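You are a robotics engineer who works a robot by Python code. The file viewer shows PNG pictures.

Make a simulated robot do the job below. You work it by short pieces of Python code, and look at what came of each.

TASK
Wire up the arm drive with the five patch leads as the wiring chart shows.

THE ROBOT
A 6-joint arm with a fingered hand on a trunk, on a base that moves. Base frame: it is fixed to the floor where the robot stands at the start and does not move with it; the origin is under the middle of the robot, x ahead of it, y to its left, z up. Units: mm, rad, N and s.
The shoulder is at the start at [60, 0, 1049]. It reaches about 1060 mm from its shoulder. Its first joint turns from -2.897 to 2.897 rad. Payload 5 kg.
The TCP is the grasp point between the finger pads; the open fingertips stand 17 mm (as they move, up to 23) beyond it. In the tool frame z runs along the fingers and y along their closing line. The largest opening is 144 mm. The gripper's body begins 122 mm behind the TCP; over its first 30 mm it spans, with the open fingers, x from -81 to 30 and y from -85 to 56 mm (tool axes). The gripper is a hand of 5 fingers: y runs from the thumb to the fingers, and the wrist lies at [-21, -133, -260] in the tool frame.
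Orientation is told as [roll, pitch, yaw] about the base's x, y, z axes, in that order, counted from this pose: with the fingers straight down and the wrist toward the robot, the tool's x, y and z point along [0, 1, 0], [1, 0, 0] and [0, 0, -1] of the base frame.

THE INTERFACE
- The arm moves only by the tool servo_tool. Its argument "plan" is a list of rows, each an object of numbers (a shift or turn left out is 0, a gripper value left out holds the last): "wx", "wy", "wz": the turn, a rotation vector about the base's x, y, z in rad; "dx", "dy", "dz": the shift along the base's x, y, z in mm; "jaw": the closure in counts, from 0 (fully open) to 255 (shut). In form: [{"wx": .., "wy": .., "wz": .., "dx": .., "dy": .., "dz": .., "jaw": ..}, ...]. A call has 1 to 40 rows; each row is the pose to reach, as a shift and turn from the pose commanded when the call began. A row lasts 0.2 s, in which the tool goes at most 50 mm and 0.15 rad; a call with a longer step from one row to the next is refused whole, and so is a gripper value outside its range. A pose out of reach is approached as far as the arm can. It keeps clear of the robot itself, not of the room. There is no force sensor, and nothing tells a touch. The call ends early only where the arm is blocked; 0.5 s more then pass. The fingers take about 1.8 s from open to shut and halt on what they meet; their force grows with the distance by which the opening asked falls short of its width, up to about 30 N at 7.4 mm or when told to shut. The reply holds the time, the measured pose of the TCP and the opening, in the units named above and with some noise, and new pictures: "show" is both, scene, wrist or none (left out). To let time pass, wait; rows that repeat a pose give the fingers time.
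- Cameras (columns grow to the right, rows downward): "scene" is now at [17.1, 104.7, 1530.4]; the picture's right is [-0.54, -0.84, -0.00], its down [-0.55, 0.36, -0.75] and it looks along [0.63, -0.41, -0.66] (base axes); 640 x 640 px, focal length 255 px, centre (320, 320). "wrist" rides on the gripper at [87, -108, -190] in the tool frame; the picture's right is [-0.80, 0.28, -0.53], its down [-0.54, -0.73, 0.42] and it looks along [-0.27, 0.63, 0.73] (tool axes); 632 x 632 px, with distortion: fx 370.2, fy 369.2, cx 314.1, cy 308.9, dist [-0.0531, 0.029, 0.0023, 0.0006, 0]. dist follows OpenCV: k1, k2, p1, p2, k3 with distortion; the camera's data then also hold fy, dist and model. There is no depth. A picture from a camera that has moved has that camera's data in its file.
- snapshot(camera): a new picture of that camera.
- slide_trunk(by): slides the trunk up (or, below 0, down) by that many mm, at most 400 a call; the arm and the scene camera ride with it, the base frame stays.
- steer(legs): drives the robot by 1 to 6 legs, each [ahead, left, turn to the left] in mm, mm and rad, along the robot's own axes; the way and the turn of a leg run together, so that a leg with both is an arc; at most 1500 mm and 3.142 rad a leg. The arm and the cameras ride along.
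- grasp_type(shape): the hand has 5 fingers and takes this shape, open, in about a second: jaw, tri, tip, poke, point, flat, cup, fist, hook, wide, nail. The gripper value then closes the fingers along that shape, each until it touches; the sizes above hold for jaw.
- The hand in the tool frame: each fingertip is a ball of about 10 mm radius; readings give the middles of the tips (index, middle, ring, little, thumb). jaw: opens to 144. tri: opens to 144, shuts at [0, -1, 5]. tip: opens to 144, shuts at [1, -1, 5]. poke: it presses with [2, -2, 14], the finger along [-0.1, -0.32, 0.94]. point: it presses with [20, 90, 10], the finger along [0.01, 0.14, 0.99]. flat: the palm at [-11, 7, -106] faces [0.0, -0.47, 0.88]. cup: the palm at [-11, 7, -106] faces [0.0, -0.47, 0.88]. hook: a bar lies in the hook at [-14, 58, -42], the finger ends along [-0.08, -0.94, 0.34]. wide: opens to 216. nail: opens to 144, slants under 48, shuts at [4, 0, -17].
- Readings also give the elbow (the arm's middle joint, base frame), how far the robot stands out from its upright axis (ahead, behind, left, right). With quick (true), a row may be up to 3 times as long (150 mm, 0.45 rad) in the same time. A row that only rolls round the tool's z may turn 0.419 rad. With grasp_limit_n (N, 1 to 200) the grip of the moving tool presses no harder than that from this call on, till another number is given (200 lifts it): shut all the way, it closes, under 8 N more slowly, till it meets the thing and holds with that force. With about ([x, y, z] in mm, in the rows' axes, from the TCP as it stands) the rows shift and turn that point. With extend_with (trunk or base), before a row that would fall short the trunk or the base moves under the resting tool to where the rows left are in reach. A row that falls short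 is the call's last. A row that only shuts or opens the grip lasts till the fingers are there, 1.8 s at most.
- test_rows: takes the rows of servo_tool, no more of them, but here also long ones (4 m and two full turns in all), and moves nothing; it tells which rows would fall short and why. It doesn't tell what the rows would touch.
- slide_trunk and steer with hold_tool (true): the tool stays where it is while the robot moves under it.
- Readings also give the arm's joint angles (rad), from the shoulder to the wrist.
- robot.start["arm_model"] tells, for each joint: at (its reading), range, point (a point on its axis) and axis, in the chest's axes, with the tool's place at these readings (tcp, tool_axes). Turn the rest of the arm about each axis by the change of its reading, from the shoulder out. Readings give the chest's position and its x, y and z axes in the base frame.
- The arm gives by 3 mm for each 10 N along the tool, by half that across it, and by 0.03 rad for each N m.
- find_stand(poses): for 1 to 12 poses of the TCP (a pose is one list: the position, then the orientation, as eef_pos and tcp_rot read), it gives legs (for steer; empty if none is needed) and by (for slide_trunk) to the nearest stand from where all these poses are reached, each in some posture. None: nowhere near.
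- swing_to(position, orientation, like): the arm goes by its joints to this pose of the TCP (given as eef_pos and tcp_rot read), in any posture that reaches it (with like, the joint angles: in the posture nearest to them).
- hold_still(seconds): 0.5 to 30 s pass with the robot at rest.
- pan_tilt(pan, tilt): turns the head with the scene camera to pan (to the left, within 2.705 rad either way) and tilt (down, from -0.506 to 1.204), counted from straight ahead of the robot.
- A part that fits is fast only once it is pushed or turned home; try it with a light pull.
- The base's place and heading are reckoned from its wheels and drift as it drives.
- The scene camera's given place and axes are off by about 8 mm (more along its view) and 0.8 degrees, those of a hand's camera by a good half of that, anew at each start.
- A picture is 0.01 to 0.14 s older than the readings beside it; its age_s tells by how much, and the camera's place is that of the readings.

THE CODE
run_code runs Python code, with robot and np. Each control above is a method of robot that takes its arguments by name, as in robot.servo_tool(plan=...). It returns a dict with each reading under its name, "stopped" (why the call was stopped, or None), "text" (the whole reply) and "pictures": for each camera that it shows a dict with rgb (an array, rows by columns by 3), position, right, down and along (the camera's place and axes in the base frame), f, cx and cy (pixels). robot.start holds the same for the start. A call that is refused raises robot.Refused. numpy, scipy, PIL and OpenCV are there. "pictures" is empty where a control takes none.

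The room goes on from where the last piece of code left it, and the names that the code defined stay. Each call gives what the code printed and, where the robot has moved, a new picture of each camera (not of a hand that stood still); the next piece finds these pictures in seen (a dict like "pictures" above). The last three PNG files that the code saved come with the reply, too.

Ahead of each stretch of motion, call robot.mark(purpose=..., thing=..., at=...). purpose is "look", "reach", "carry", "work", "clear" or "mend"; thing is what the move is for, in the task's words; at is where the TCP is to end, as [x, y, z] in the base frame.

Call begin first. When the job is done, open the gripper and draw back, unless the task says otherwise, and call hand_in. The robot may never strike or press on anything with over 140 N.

Request:
begin()

```text
The code runs in /workdir/runs/start0.
time_s: 0.0
eef_pos: [283.5, -408.6, 1082.5]
tcp_rot: [0.001, 0.001, 0.001]
width: 143.8
shape: jaw
fingertips: [[8.4, 80.9, 5.5], [-16.0, 82.2, 5.7], [-39.7, 83.1, -0.1], [-61.6, 79.9, -26.2], [-0.2, -83.1, 2.7]]
joint angles: [1.363, -0.021, 0.0, 1.834, 0.237, 1.489, -1.986]
elbow: [66.0, -28.7, 1403.3]
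trunk travel left (down, up): [-458.0, 132.0]
robot x, y, heading: [-0.8, -3.1, 0.001]
stands out: [391.0, 319.0, 319.0, 498.0]
chest position: [0.7, -1.4, 1049.2]
chest axes: [[1.0, 0.0, 0.0], [0.0, 1.0, 0.0006], [0.0, -0.0006, 1.0]]
head pan, tilt: [-0.576, 0.719]
at 0 s; pictures: scene, wrist
```

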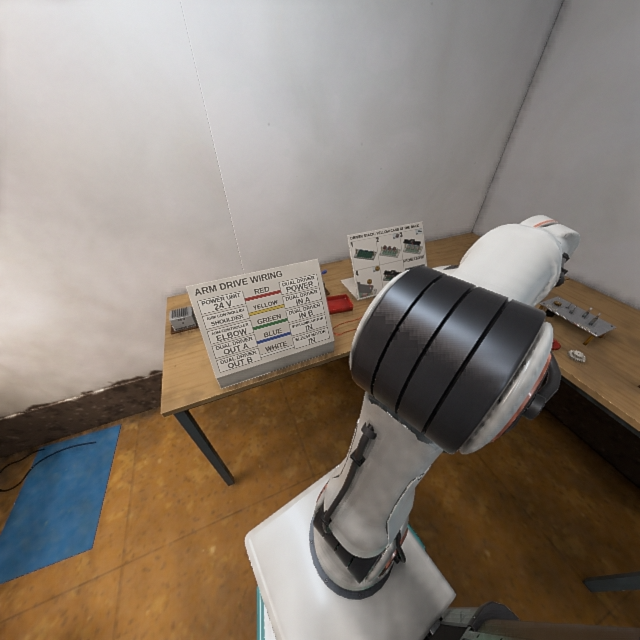

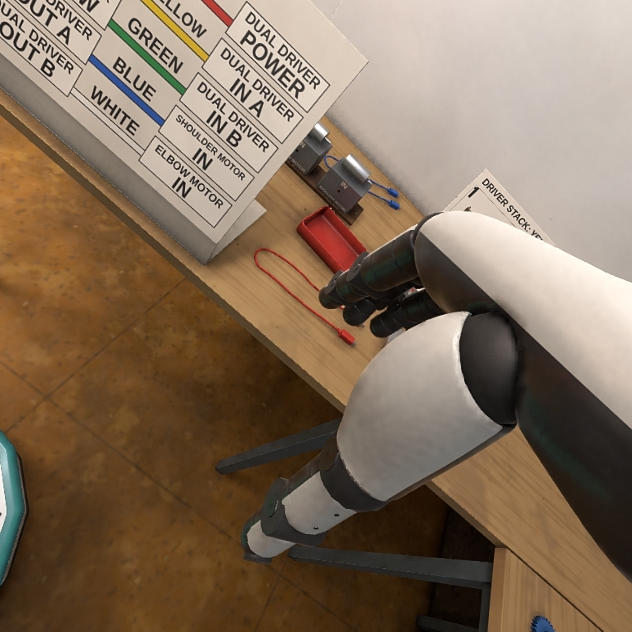

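```python
from PIL import Image
import cv2, json
print(robot.start.keys())
for k,v in robot.start.items():
    if k not in('pictures',): print(k, v)
P=robot.start['pictures']
for k,v in P.items():
    print(k,{a:b for a,b in v.items() if a!='rgb'})
im=Image.fromarray(P['scene']['rgb'])
im.crop((150,200,450,420)).resize((1500,1100),Image.LANCZOS).save('a.png')
im.crop((480,230,640,420)).resize((960,1140),Image.LANCZOS).save('b.png')
im=Image.fromarray(P['wrist']['rgb'])
im.crop((200,80,500,380)).resize((1200,1200),Image.LANCZOS).save('c.png')
print([m for m in dir(robot) if not m.startswith('_')])
```

```text
dict_keys(['stopped', 'text', 'time_s', 'eef_pos', 'tcp_rot', 'width', 'shape', 'fingertips', 'joint angles', 'elbow', 'trunk travel left (down, up)', 'robot x, y, heading', 'stands out', 'chest position', 'chest axes', 'head pan, tilt', 'pictures', 'arm_model'])
stopped None
text time_s: 0.0
eef_pos: [283.5, -408.6, 1082.5]
tcp_rot: [0.001, 0.001, 0.001]
width: 143.8
shape: jaw
fingertips: [[8.4, 80.9, 5.5], [-16.0, 82.2, 5.7], [-39.7, 83.1, -0.1], [-61.6, 79.9, -26.2], [-0.2, -83.1, 2.7]]
joint angles: [1.363, -0.021, 0.0, 1.834, 0.237, 1.489, -1.986]
elbow: [66.0, -28.7, 1403.3]
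trunk travel left (down, up): [-458.0, 132.0]
robot x, y, heading: [-0.8, -3.1, 0.001]
stands out: [391.0, 319.0, 319.0, 498.0]
chest position: [0.7, -1.4, 1049.2]
chest axes: [[1.0, 0.0, 0.0], [0.0, 1.0, 0.0006], [0.0, -0.0006, 1.0]]
head pan, tilt: [-0.576, 0.719]
time_s 0.0
eef_pos [283.5, -408.6, 1082.5]
tcp_rot [0.001, 0.001, 0.001]
width 143.8
shape jaw
fingertips [[8.4, 80.9, 5.5], [-16.0, 82.2, 5.7], [-39.7, 83.1, -0.1], [-61.6, 79.9, -26.2], [-0.2, -83.1, 2.7]]
joint angles [1.363, -0.021, 0.0, 1.834, 0.237, 1.489, -1.986]
elbow [66.0, -28.7, 1403.3]
trunk travel left (down, up) [-458.0, 132.0]
robot x, y, heading [-0.8, -3.1, 0.001]
stands out [391.0, 319.0, 319.0, 498.0]
chest position [0.7, -1.4, 1049.2]
chest axes [[1.0, 0.0, 0.0], [0.0, 1.0, 0.0006], [0.0, -0.0006, 1.0]]
head pan, tilt [-0.576, 0.719]
arm_model {'at': [1.36328, -0.02182, 0.0, 1.83469, 0.23684, 1.48842, -1.98618], 'range': [[-2.86234, 2.86234], [-1.46608, 2.05949], [0.0, 0.0], [0.03491, 2.56563], [-2.86234, 2.86234], [-2.86234, 2.86234], [-3.00197, 3.00197]], 'point': [[60.0, 0.5, -171.4], [60.0, 0.7, 0.2], [59.6, 3.0, 106.3], [66.5, -29.9, 354.8], [94.7, -163.8, 361.4], [150.5, -428.9, 294.6], [192.7, -428.9, 238.7]], 'axis': [[0.0, -0.0006, -1.0], [0.9785, 0.206, -0.0002], [0.0, 0.0, 0.0], [0.9785, 0.206, -0.0002], [0.2, -0.9502, -0.2391], [0.9338, -0.3494, 0.0776], [0.6018, -0.0005, -0.7986]], 'slides': [False, False, False, False, False, False, False], 'tcp': [283.9, -407.7, 34.4], 'tool_axes': [[0.0, 1.0, -0.0006], [1.0, 0.0, 0.0], [0.0, -0.0006, -1.0]]}
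scene {'position': array([  17.1,  104.7, 1530.4]), 'right': array([-5.446e-01, -8.387e-01, -5.000e-04]), 'down': array([-0.5524,  0.3592, -0.7522]), 'along': array([ 0.6311, -0.4094, -0.6589]), 'f': 254.9, 'cx': 320.0, 'cy': 320.0, 'age_s': 0.034}
wrist {'position': array([ 176.3, -322.8, 1272.5]), 'right': array([ 0.2854, -0.7963,  0.5333]), 'down': array([-0.726 , -0.5429, -0.4221]), 'along': array([ 0.6257, -0.2667, -0.733 ]), 'f': 370.2, 'cx': 314.1, 'cy': 308.9, 'fy': 369.2, 'dist': array([-0.0531,  0.029 ,  0.0023,  0.0006,  0.    ]), 'model': 'radial', 'age_s': 0.03}
['Refused', 'start']
at 0 s; pictures: a.png, b.png, c.png
```

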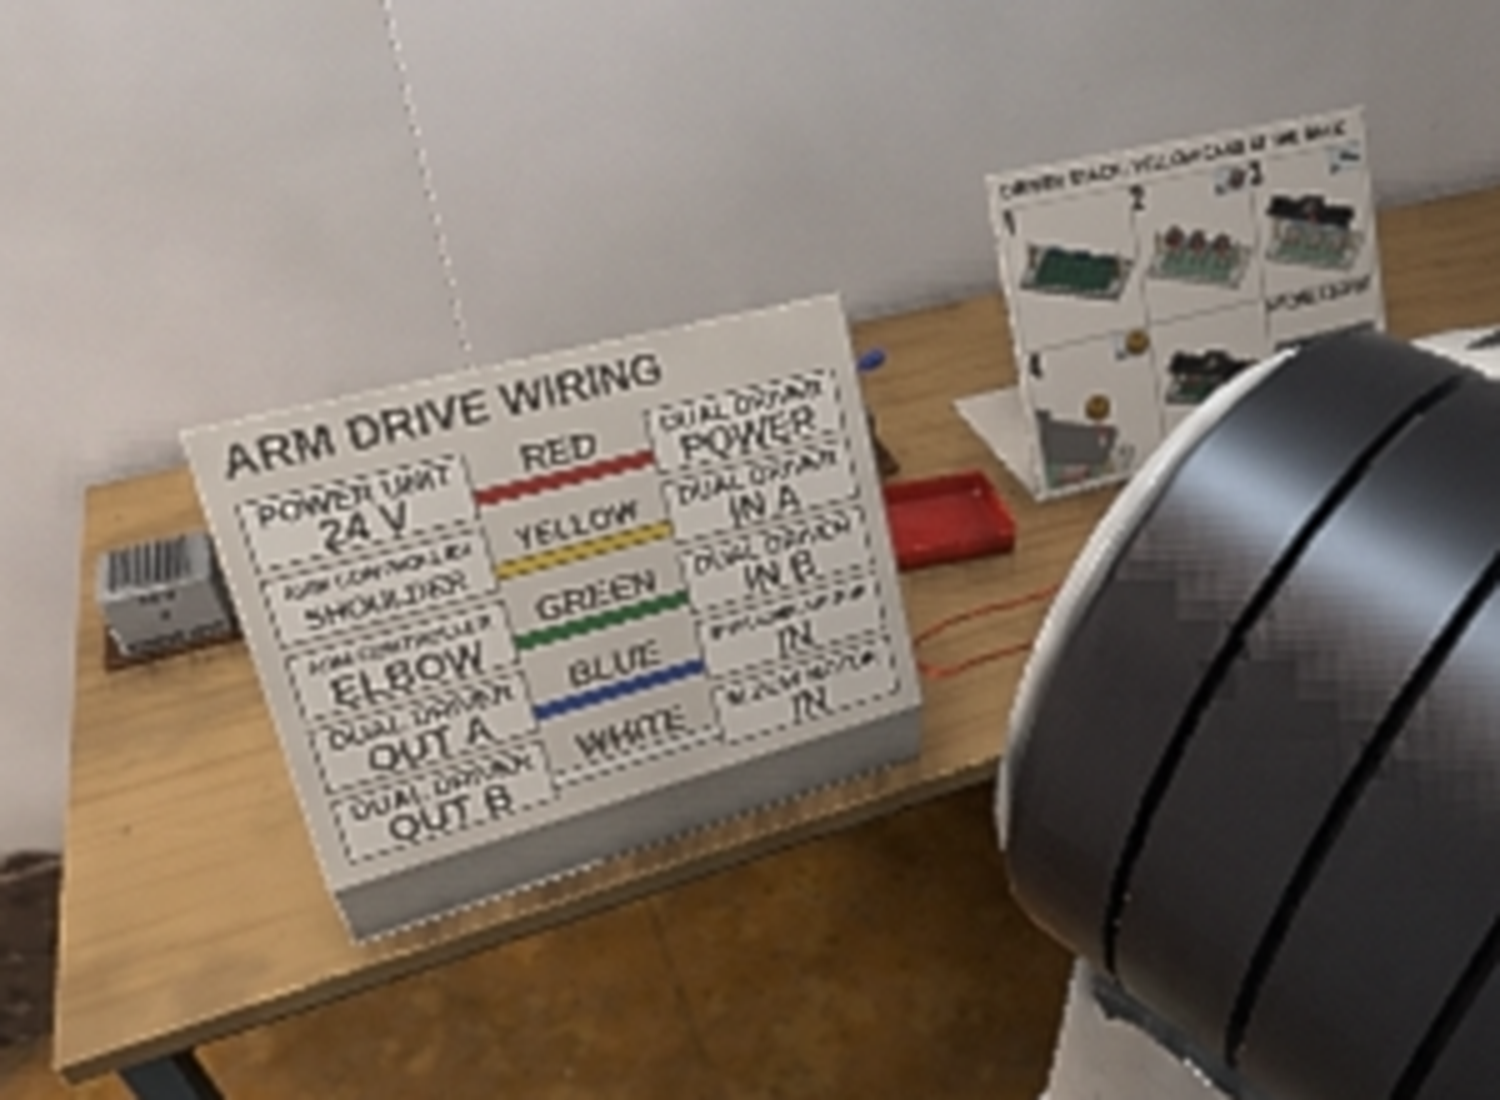

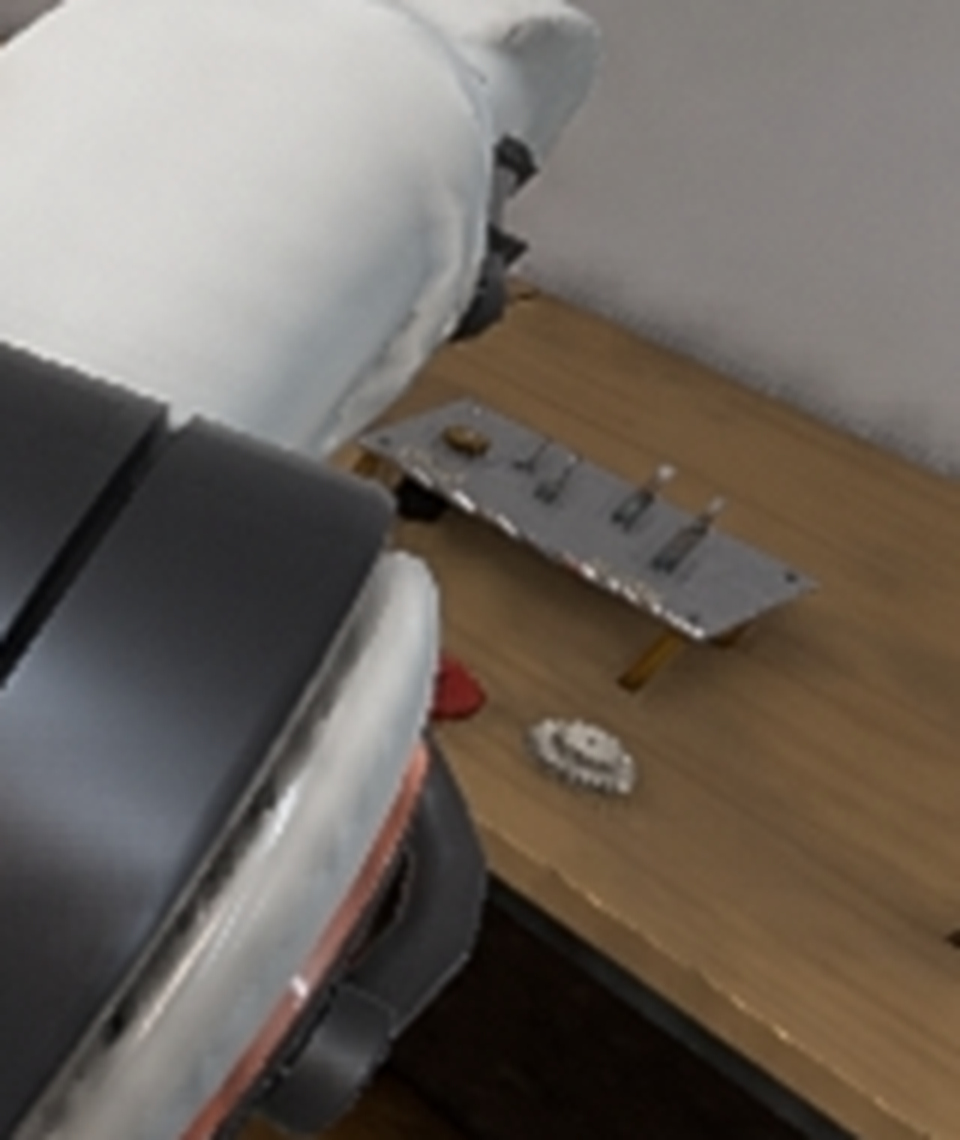

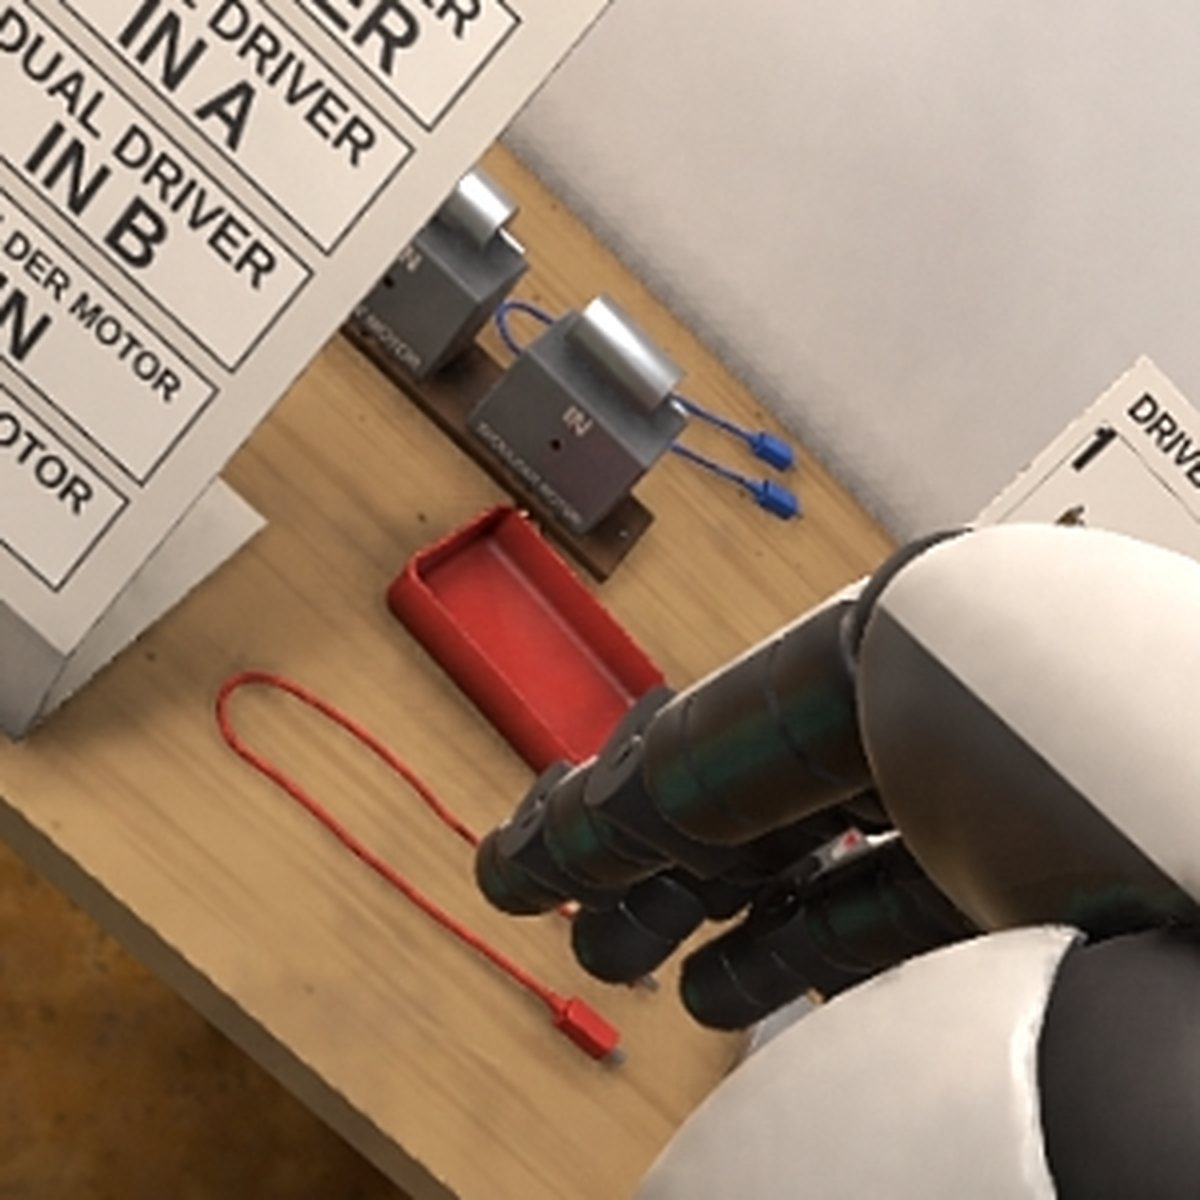

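```python
import numpy as np
from scipy.spatial.transform import Rotation as Rot
np.set_printoptions(precision=3,suppress=True)
def ray(c,u,v):
    if 'dist' in c and c.get('dist') is not None:
        K=np.array([[c['f'],0,c['cx']],[0,c.get('fy',c['f']),c['cy']],[0,0,1]])
        x,y=cv2.undistortPoints(np.array([[[u,v]]],float),K,np.array(c['dist'],float)).ravel()
    else:
        x,y=(u-c['cx'])/c['f'],(v-c['cy'])/c['f']
    d=x*np.array(c['right'])+y*np.array(c['down'])+np.array(c['along'])
    return np.array(c['position'],float),d/np.linalg.norm(d)
def proj(c,p):
    p=np.atleast_2d(np.array(p,float))-np.array(c['position'])
    q=np.stack([p@np.array(c['right']),p@np.array(c['down']),p@np.array(c['along'])],1)
    K=np.array([[c['f'],0,c['cx']],[0,c.get('fy',c['f']),c['cy']],[0,0,1]])
    d=np.array(c['dist'],float) if c.get('dist') is not None else np.zeros(5)
    return cv2.projectPoints(q,np.zeros(3),np.zeros(3),K,d)[0].reshape(-1,2).squeeze()
def onz(c,u,v,z):
    o,d=ray(c,u,v); return o+d*(z-o[2])/d[2]
def tri(obs):
    A=np.zeros((3,3));b=np.zeros(3);rs=[]
    for c,u,v in obs:
        o,d=ray(c,u,v);M=np.eye(3)-np.outer(d,d);A+=M;b+=M@o;rs.append((o,M))
    p=np.linalg.solve(A,b)
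    return p,[round(float(np.linalg.norm(M@(p-o))),1) for o,M in rs]
S0,W0=P['scene'],P['wrist']
print('chart top right',tri([(S0,150+838/5,200+293/5),(W0,368,63)]))
print('chart low right',tri([(S0,150+920/5,200+705/5),(W0,217,243)]))
print('chart foot right',tri([(S0,150+918/5,200+758/5),(W0,205,264)]))
print('red loop',tri([(S0,150+915/5,200+660/5),(W0,255,255)]))
print('card top left',tri([(S0,150+985/5,200+175/5),(W0,486,169)]))
```

```text
chart top right (array([ 700.522, -329.065, 1106.862]), [0.8, 0.8])
chart low right (array([ 545.098, -300.731,  842.811]), [1.6, 1.6])
chart foot right (array([ 545.603, -301.835,  782.877]), [1.4, 1.4])
red loop (array([ 632.958, -362.675,  779.189]), [6.8, 6.8])
card top left (array([ 919.321, -631.54 , 1044.898]), [0.6, 0.6])
at 0 s; pictures: none, as the robot has not moved
```

```python
zt=782
for n,(u,v) in dict(tbl_fl=(55,1070),tbl_bl=(88,487),tbl_f=(1000,765),back=(900,312),chartfootL=(357,942),psuL=(108,668),psuR=(240,636),tray=(1012,550),card=(1037,500),cardb=(955,403)).items():
    print(n,onz(S0,150+u/5,200+v/5,zt))
for n,(u,v) in dict(boardR=(603,580),boardRb=(655,517),boardL=(340,335),blue1=(773,450),blue2=(775,497),blueloop=(500,310),red=(590,1030),redloop=(222,690),tray1=(388,600),chartback=(267,520),wall=(700,320),edge=(0,800),edge2=(460,1200)).items():
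    print(n,onz(W0,200+u/4,80+v/4,zt))
for n,(u,v) in dict(t2=(560,375),t2b=(640,425),back=(600,290),corner=(475,233)).items(): print(n,onz(S0,u,v,zt))
print(onz(W0,497,548,zt),onz(W0,490,632,zt))
```

```text
tbl_fl [630.464 301.577 782.   ]
tbl_bl [1288.669  180.81   782.   ]
tbl_f [ 507.387 -352.06   782.   ]
back [1141.452 -696.55   782.   ]
chartfootL [620.245 114.625 782.   ]
psuL [1001.076  209.715  782.   ]
psuR [981.514 107.082 782.   ]
tray [ 710.919 -525.569  782.   ]
card [ 758.742 -594.66   782.   ]
cardb [ 943.327 -631.764  782.   ]
boardR [ 865.311 -509.267  782.   ]
boardRb [ 949.563 -526.188  782.   ]
boardL [ 895.998 -312.814  782.   ]
blue1 [1107.493 -592.053  782.   ]
blue2 [1060.063 -603.257  782.   ]
blueloop [1022.433 -381.757  782.   ]
red [ 583.169 -582.967  782.   ]
redloop [ 626.904 -359.876  782.   ]
tray1 [ 741.113 -406.078  782.   ]
chartback [ 735.925 -335.491  782.   ]
wall [1183.649 -507.163  782.   ]
edge [ 513.419 -309.7    782.   ]
edge2 [ 469.793 -547.966  782.   ]
t2 [  16.319 -916.852  782.   ]
t2b [-199.176 -910.021  782.   ]
back [  145.417 -1695.069   782.   ]
corner [  925.434 -1832.909   782.   ]
[ 368.608 -999.851  782.   ] [ 244.174 -977.384  782.   ]
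at 0 s; pictures: none, as the robot has not moved
```

```python
AM=robot.start['arm_model']
Q0=np.array(AM['at']);PT=np.array(AM['point']);AX=np.array(AM['axis']);RNG=np.array(AM['range'])
TCP0=np.array(AM['tcp']);RT0=np.array(AM['tool_axes']).T
R0=np.array([[0,1,0],[1,0,0],[0,0,-1.]]).T
def rpy2R(r): return Rot.from_euler('xyz',r).as_matrix()@R0
def R2rpy(R): return Rot.from_matrix(R@R0.T).as_euler('xyz')
def fk(q):
    R=np.eye(3);t=np.zeros(3);pts=[]
    for i in range(7):
        pts.append(R@PT[i]+t)
        if i==2: continue
        a=AX[i]/np.linalg.norm(AX[i]);Ri=Rot.from_rotvec(a*(q[i]-Q0[i])).as_matrix()
        t=t+R@(PT[i]-Ri@PT[i]);R=R@Ri
    return R@TCP0+t,R@RT0,np.array(pts)
from scipy.optimize import least_squares
def ik(p,R,q0):
    idx=[0,1,3,4,5,6]
    def f(x):
        q=np.zeros(7);q[idx]=x;pp,RR,_=fk(q)
        return np.r_[pp-p,200*Rot.from_matrix(RR@R.T).as_rotvec()]
    x0=np.clip(np.array(q0)[idx],RNG[idx,0]+1e-3,RNG[idx,1]-1e-3)
    s=least_squares(f,x0,bounds=(RNG[idx,0],RNG[idx,1]))
    q=np.zeros(7);q[idx]=s.x
    return q,np.linalg.norm(s.fun)
r0=robot.start
Rt=rpy2R(r0['tcp_rot'])
CAMP=Rt.T@(W0['position']-np.array(r0['eef_pos']));CAMR=Rt.T@np.stack([W0['right'],W0['down'],W0['along']],1)
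print(CAMP,CAMR)
def wcam(p,R):
    C=R@CAMR;c={k:W0[k] for k in('f','fy','cx','cy','dist')}
    c.update(position=np.array(p)+R@CAMP,right=C[:,0],down=C[:,1],along=C[:,2]);return c
def Rz(a): return Rot.from_rotvec([0,0,a]).as_matrix()
pts=[(1001,210,782),(865,-509,782),(930,-150,782),(810,150,782),(740,-335,782),(1280,180,782),(1150,-600,782)]
for p,rpy in [((760,-250,1250),(0.3,0.3,0)),((780,-250,1250),(0.4,0.4,0)),((780,-300,1250),(0.5,0.3,0)),((780,-300,1250),(0.5,0.2,0.2))]:
    R=rpy2R(rpy);c=wcam(p,R);q,e=ik(np.array(p)-[0,0,1181],R,[0.3,0.6,0,1,0,1,-1.5])
    print(p,rpy,c['position'],c['along'],q,round(e,1));print(proj(c,pts).round().tolist())
```

```text
[  86.097 -107.304 -189.807] [[-0.796 -0.543 -0.268]
 [ 0.284 -0.726  0.626]
 [-0.534  0.422  0.732]]
(760, -250, 1250) (0.3, 0.3, 0) [ 718.594 -223.84  1479.248] [ 0.368 -0.04  -0.929] [ 0.501  1.016  0.     0.205 -0.25   1.963 -0.906] 23.0
[[105.0, 217.0], [412.0, 418.0], [254.0, 317.0], [76.0, 309.0], [306.0, 449.0], [185.0, 129.0], [481.0, 310.0]]
(780, -250, 1250) (0.4, 0.4, 0) [ 762.302 -244.614 1483.691] [ 0.273  0.038 -0.961] [ 0.509  1.034  0.     0.205 -0.198  1.946 -0.81 ] 48.3
[[127.0, 224.0], [443.0, 407.0], [277.0, 312.0], [109.0, 317.0], [335.0, 442.0], [197.0, 126.0], [516.0, 290.0]]
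(780, -300, 1250) (0.5, 0.3, 0) [ 738.912 -315.441 1480.276] [ 0.37   0.116 -0.922] [ 0.609  1.062  0.     0.205 -0.021  1.869 -0.822] 50.2
[[121.0, 262.0], [437.0, 426.0], [263.0, 338.0], [101.0, 350.0], [325.0, 466.0], [188.0, 171.0], [503.0, 303.0]]
(780, -300, 1250) (0.5, 0.2, 0.2) [ 720.469 -327.823 1475.023] [ 0.428  0.205 -0.88 ] [ 0.623  1.073  0.     0.205  0.06   1.884 -1.043] 56.0
[[158.0, 257.0], [434.0, 480.0], [276.0, 354.0], [120.0, 335.0], [311.0, 497.0], [238.0, 186.0], [524.0, 367.0]]
at 0 s; pictures: none, as the robot has not moved
```

```python
LOG=[]
state={}
def upd(r,tag=''):
    state['r']=r;state['p']=np.array(r['eef_pos']);state['R']=rpy2R(r['tcp_rot'])
    LOG.append((tag,r));return r
def brief(r):
    print({k:r.get(k) for k in('stopped','time_s','eef_pos','tcp_rot','width','joint angles','elbow','robot x, y, heading','chest position')})
def mkrows(way,p0,R0_,step=45,astep=0.13,jaw0=None):
    # way: list of (p,R,jaw or None[,step]); rows relative to (p0,R0_)
    rows=[];pa,Ra=np.array(p0,float),R0_;ja=jaw0
    for w in way:
        pb,Rb,jb=np.array(w[0],float),w[1],w[2];st=w[3] if len(w)>3 else step
        rv=Rot.from_matrix(Rb@Ra.T).as_rotvec()
        n=max(1,int(np.ceil(max(np.linalg.norm(pb-pa)/st,np.linalg.norm(rv)/astep))))
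        for i in range(1,n+1):
            s=i/n;p=pa+(pb-pa)*s;R=Rot.from_rotvec(rv*s).as_matrix()@Ra
            d=p-p0;wv=Rot.from_matrix(R@R0_.T).as_rotvec()
            row=dict(dx=d[0],dy=d[1],dz=d[2],wx=wv[0],wy=wv[1],wz=wv[2])
            if jb is not None: row['jaw']=int(round(jb if ja is None else ja+(jb-ja)*s))
            rows.append({k:(float(v) if k!='jaw' else v) for k,v in row.items()})
        pa,Ra=pb,Rb
        if jb is not None: ja=jb
    return rows
robot.mark(purpose='look',thing='arm drive and patch leads behind the wiring chart',at=[700,-250,1260])
r=upd(robot.slide_trunk(by=130));brief(r)
rows=mkrows([((700,-250,1260),rpy2R((0.3,0.3,0)),None)],state['p'],state['R'])
print(robot.test_rows(plan=rows)['text'])
```

```text
{'stopped': None, 'time_s': 2.1, 'eef_pos': [282.3, -409.5, 1211.1], 'tcp_rot': [0.002, 0.001, 0.001], 'width': 143.8, 'joint angles': [1.363, -0.021, 0.0, 1.836, 0.237, 1.489, -1.986], 'elbow': [70.2, -30.3, 1532.2], 'robot x, y, heading': [-0.8, -3.1, 0.001], 'chest position': [0.2, 0.3, 1179.1]}
every row is in reach
fingertips at the last pose, as now bent (base frame): [[778.0, -239.0, 1236.0], [777.0, -263.0, 1227.0], [777.0, -286.0, 1226.0], [780.0, -315.0, 1245.0], [621.0, -248.0, 1283.0]]
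at 2 s; pictures: scene, wrist
```

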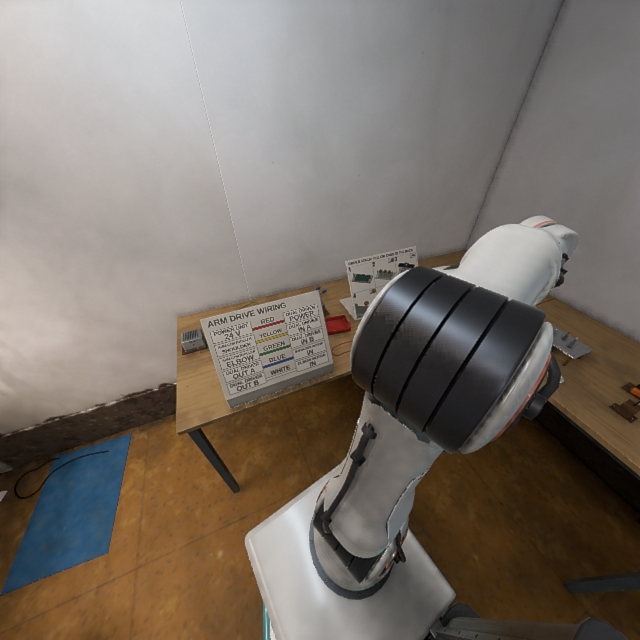

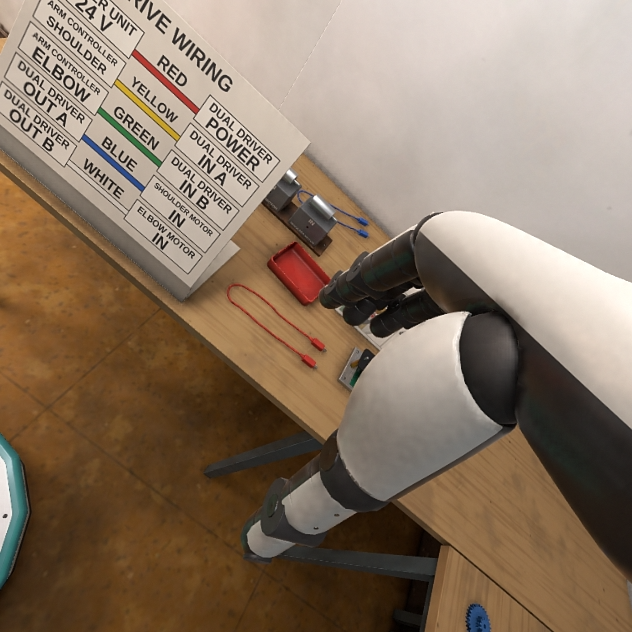

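```python
S1,W1=seen['scene'],seen['wrist']
r=upd(robot.servo_tool(plan=rows,show='both'));brief(r)
S2,W2=r['pictures']['scene'],r['pictures']['wrist']
def crop(c,box,s,name,grid=None):
    im=Image.fromarray(c['rgb']).crop(box);im=im.resize((int(im.width*s),int(im.height*s)),Image.LANCZOS);im.save(name)
crop(W2,(0,0,632,632),2.4,'a.png')
```

```text
{'stopped': None, 'time_s': 5.2, 'eef_pos': [705.2, -250.1, 1262.0], 'tcp_rot': [0.296, 0.298, -0.008], 'width': 143.8, 'joint angles': [0.532, 0.963, 0.0, 0.227, -0.354, 2.15, -1.028], 'elbow': [332.3, -158.9, 1345.3], 'robot x, y, heading': [-0.8, -3.1, 0.001], 'chest position': [1.4, -0.3, 1176.5]}
at 5 s; pictures: scene, wrist, a.png
```

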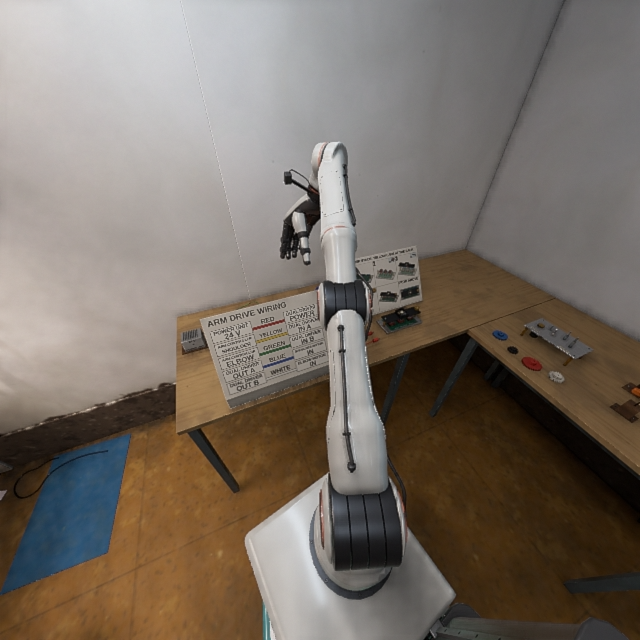

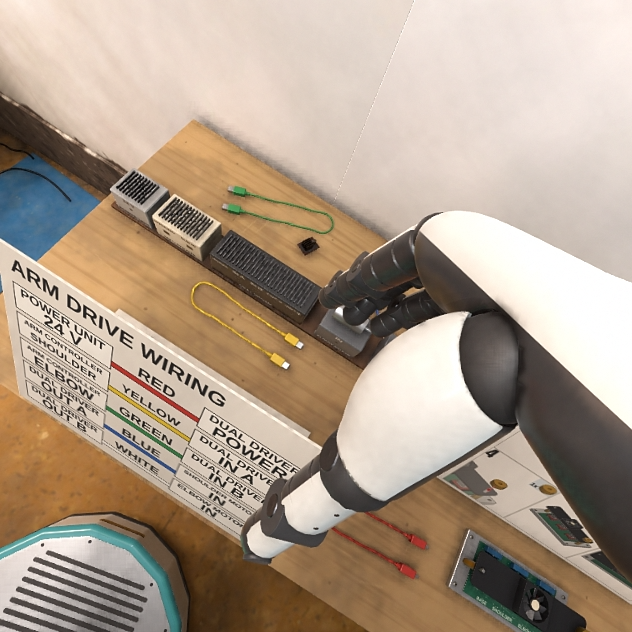

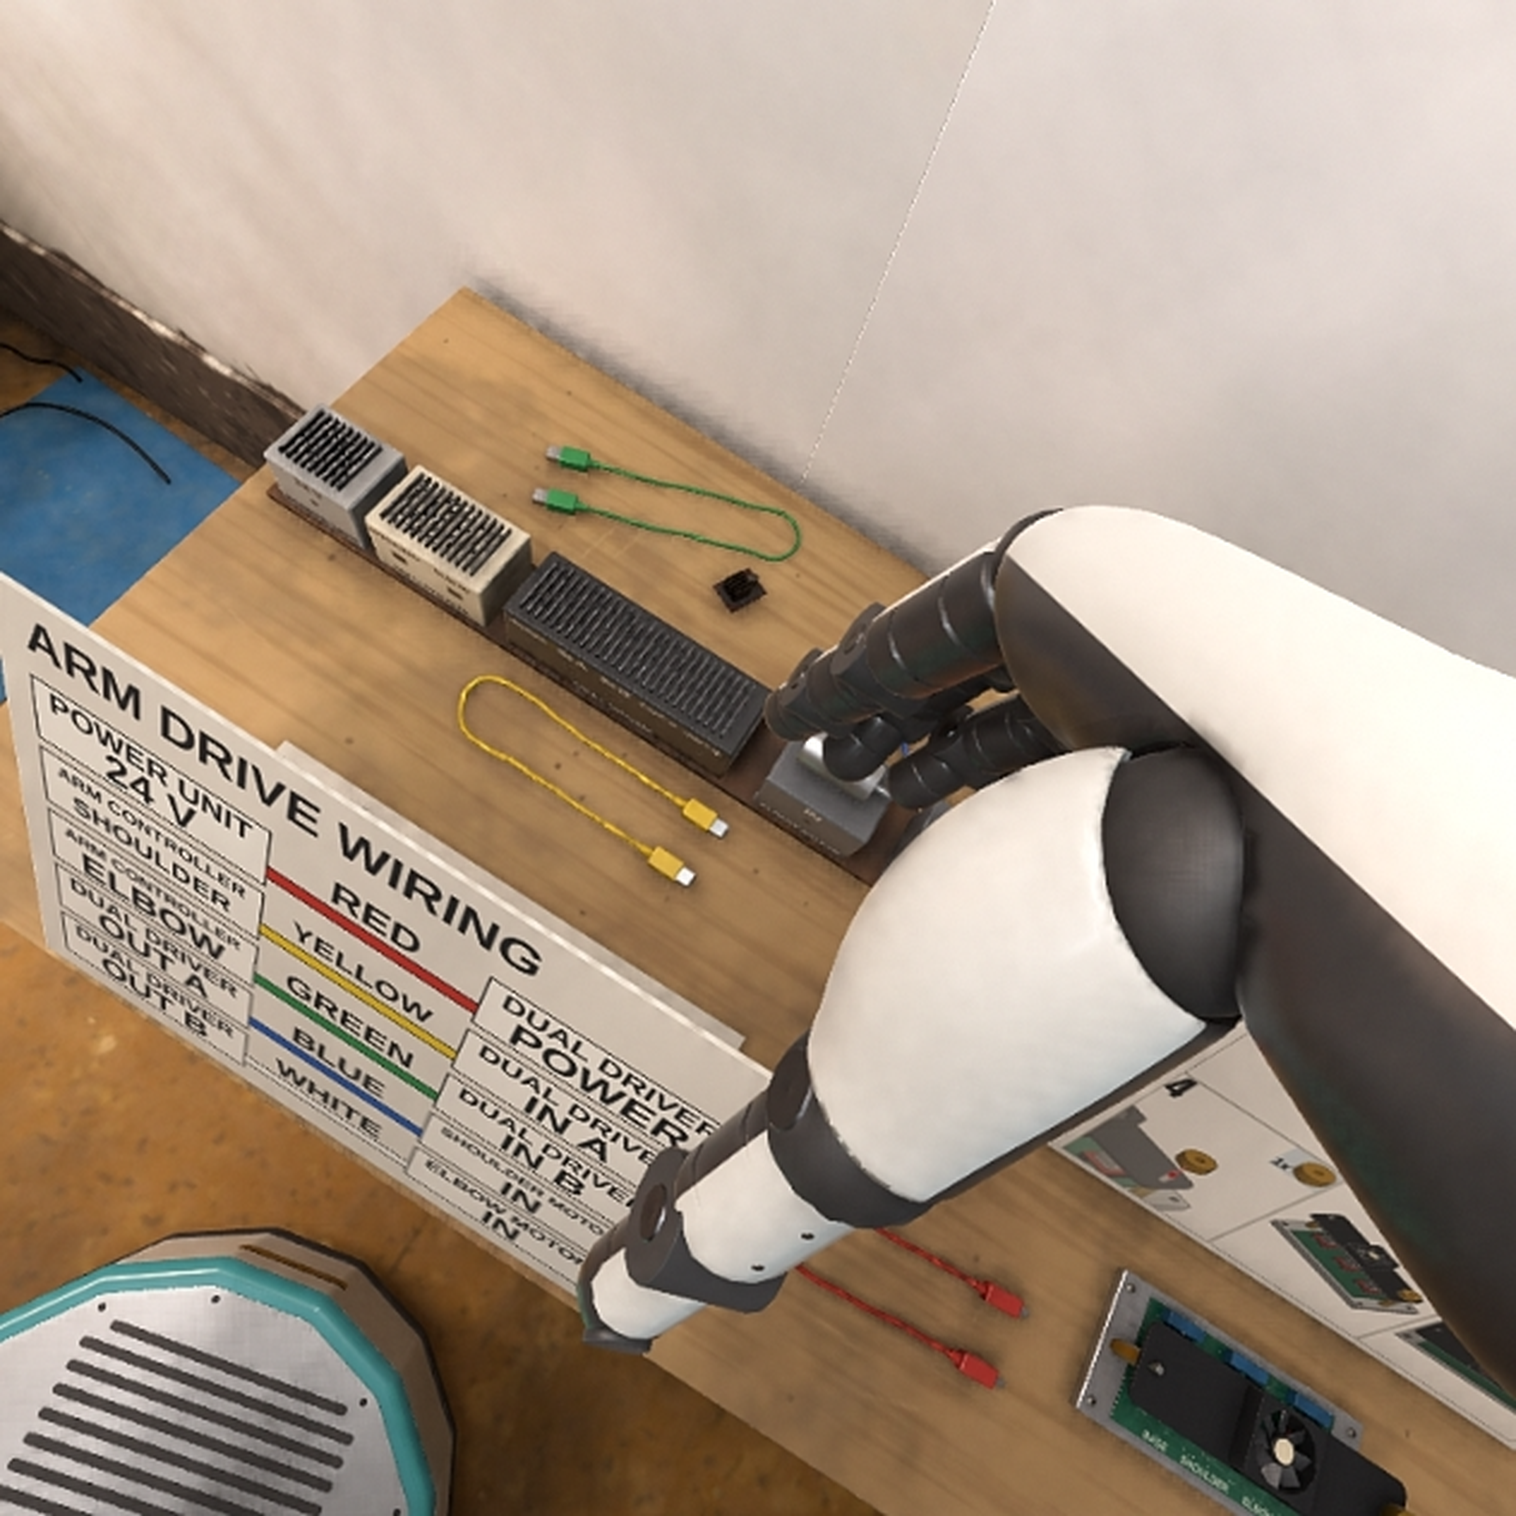

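```python
crop(S2,(160,230,440,420),5.5,'a.png')
crop(W2,(100,150,380,400),5.5,'b.png')
crop(S1,(160,240,440,420),5.5,'c.png')
```

```text
at 5 s; pictures: a.png, b.png, c.png
```

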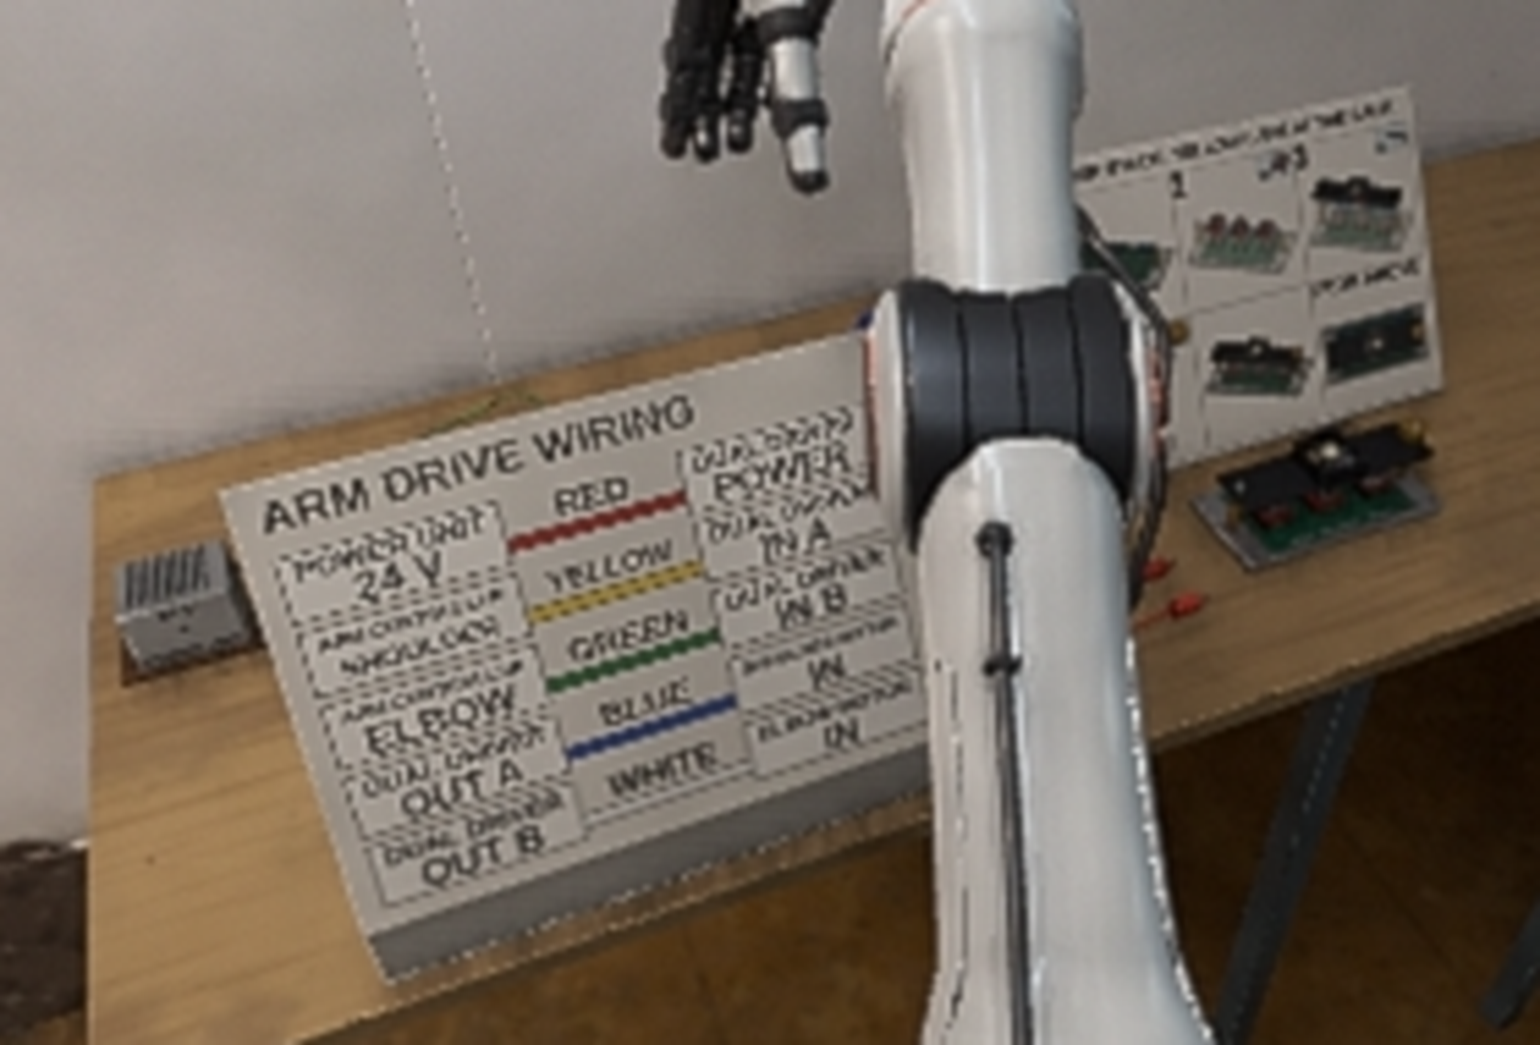

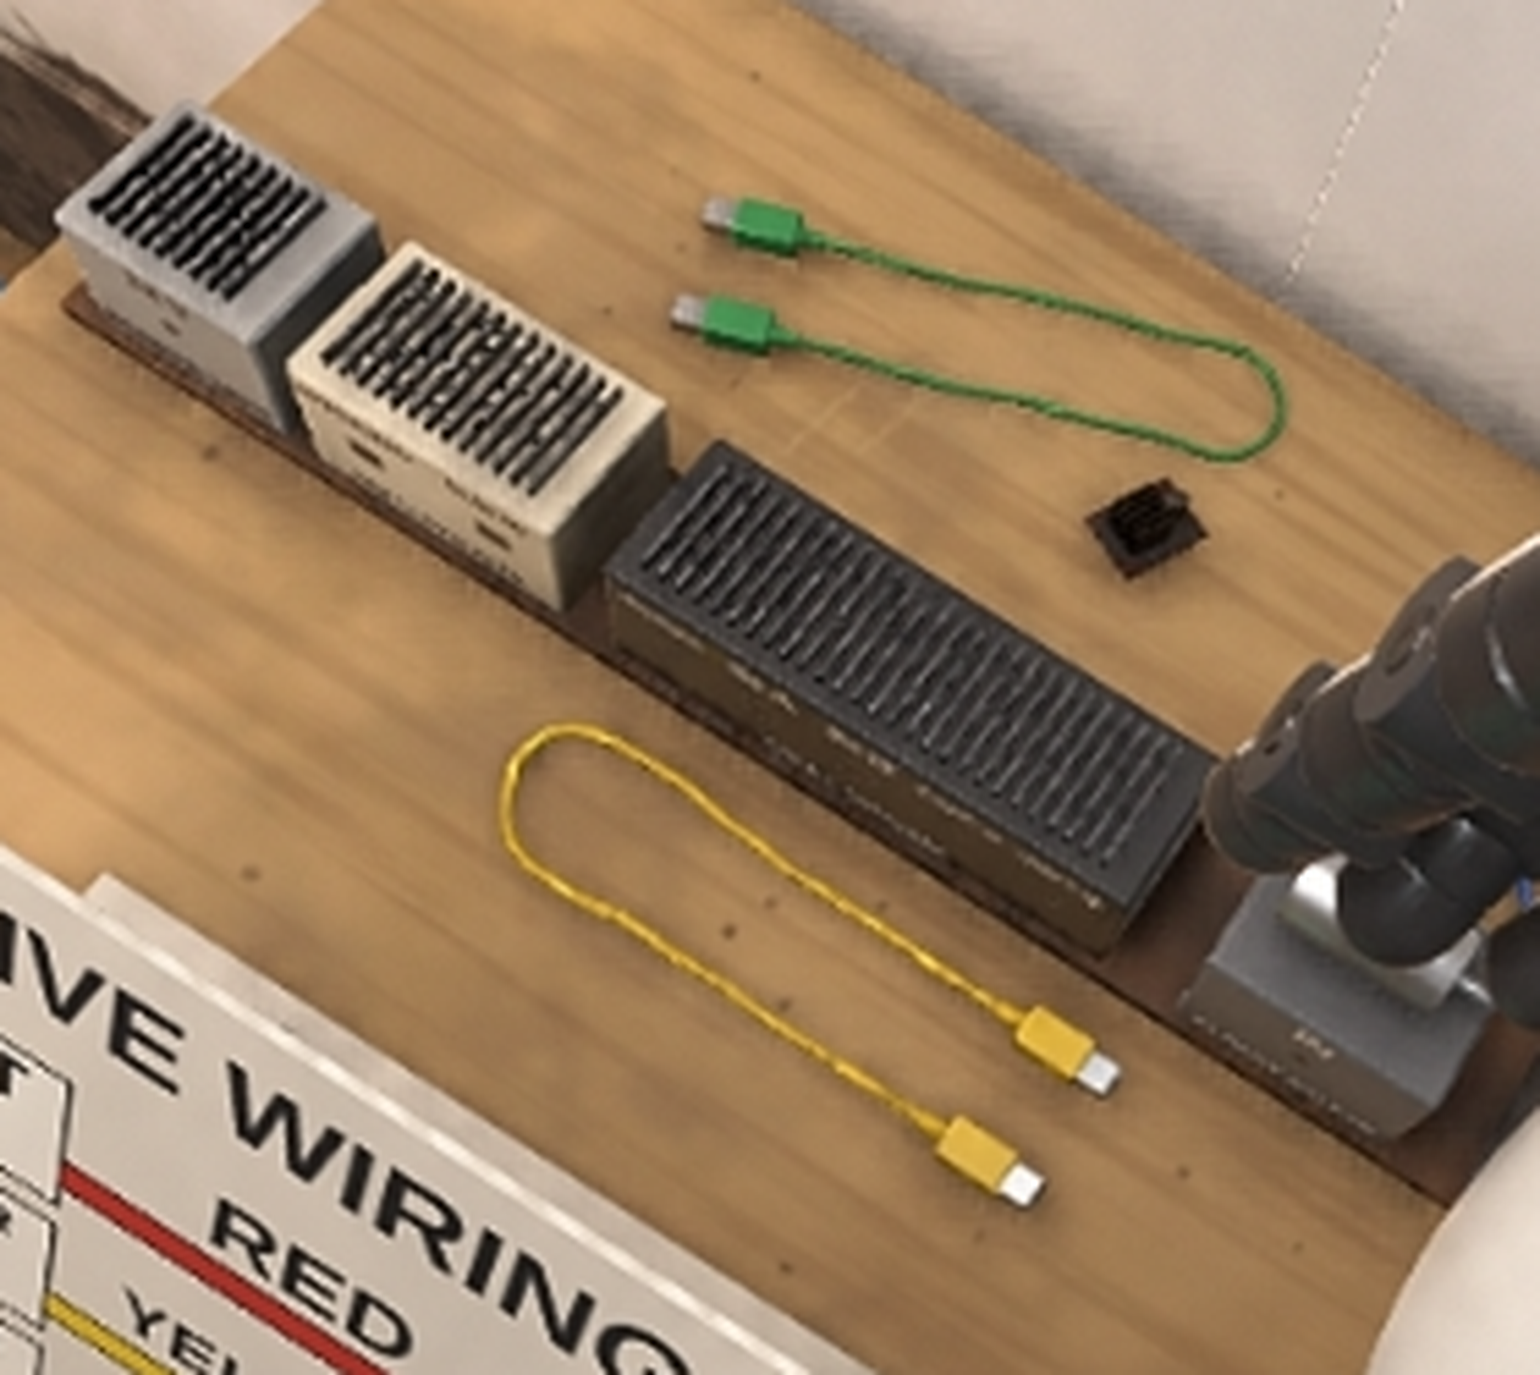

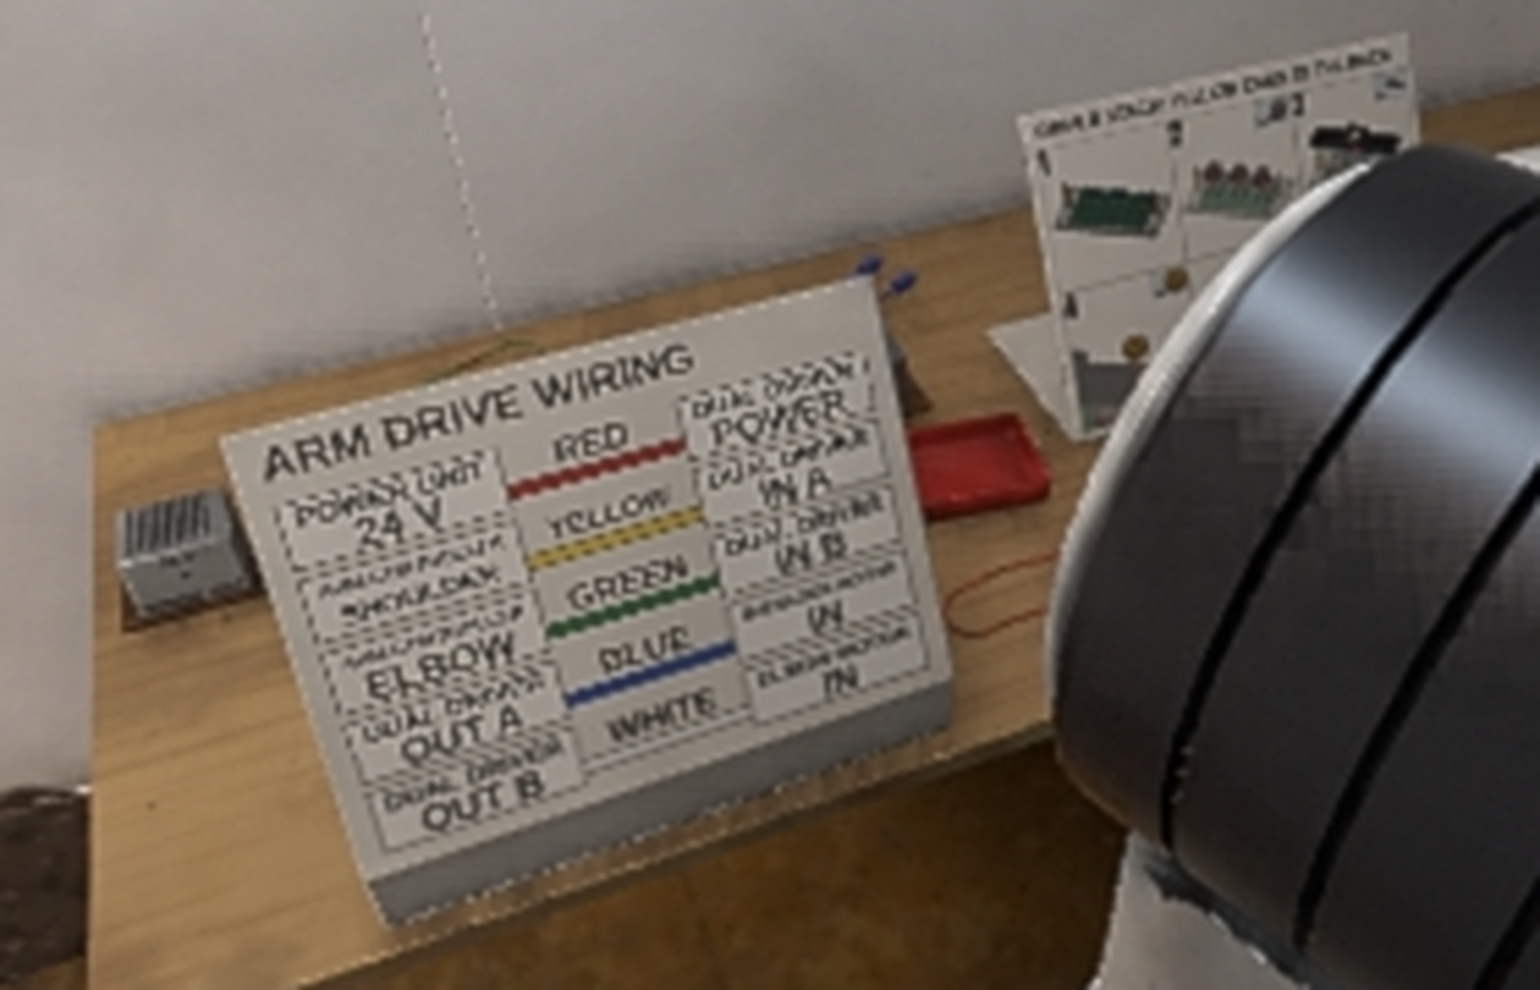

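```python
ANG=-0.186
O=np.array([630,301,0.]);RTB=Rz(ANG)   # table frame: X=n (depth), Y=u (left), Z=up
def T2B(p): return np.array(p,float)@RTB.T+O
def B2T(p): return (np.array(p,float)-O)@RTB
def ortho(c,nr,ur,z,s,name=None,grid=100):
    ns=np.arange(nr[1],nr[0],-1/s);us=np.arange(ur[1],ur[0],-1/s)
    N,U=np.meshgrid(ns,us,indexing='ij');Pp=T2B(np.stack([N.ravel(),U.ravel(),np.full(N.size,z)],1))
    uv=fproj(c,Pp).reshape(N.shape+(2,)).astype(np.float32)
    im=cv2.remap(c['rgb'],uv[...,0],uv[...,1],cv2.INTER_CUBIC)
    im=np.ascontiguousarray(im)
    if grid:
        for n in np.arange(np.ceil(nr[0]/grid)*grid,nr[1],grid):
            y=int((nr[1]-n)*s);cv2.line(im,(0,y),(12,y),(0,255,255),1);cv2.putText(im,'%d'%n,(14,y+4),0,0.4,(0,255,255),1)
            for u in np.arange(np.ceil(ur[0]/grid)*grid,ur[1],grid):
                cv2.drawMarker(im,(int((ur[1]-u)*s),y),(0,255,255),cv2.MARKER_CROSS,5,1)
        for u in np.arange(np.ceil(ur[0]/grid)*grid,ur[1],grid):
            x=int((ur[1]-u)*s);cv2.line(im,(x,0),(x,12),(0,255,255),1);cv2.putText(im,'%d'%u,(x-14,24),0,0.4,(0,255,255),1)
    if name: Image.fromarray(im).save(name)
    return im
def fproj(c,p):
    p=np.atleast_2d(np.array(p,float))-np.array(c['position'])
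    z=p@np.array(c['along']);bad=z<1;z=np.where(bad,1,z)
    x=p@np.array(c['right'])/z;y=p@np.array(c['down'])/z
    if c.get('dist') is not None:
        k1,k2,p1,p2,k3=c['dist'];r2=x*x+y*y;bad|=r2>2.2;k=1+k1*r2+k2*r2*r2
        x,y=x*k+2*p1*x*y+p2*(r2+2*x*x),y*k+p1*(r2+2*y*y)+2*p2*x*y
    uv=np.stack([x*c['f']+c['cx'],y*c.get('fy',c['f'])+c['cy']],1);uv[bad]=-100
    return uv
ortho(W2,(-50,750),(-1300,100),782,1.1,'a.png');ortho(W1,(-50,750),(-1300,100),782,1.1,'b.png')
crop(S2,(400,230,640,500),5,'c.png')
```

```text
at 5 s; pictures: a.png, b.png, c.png
```

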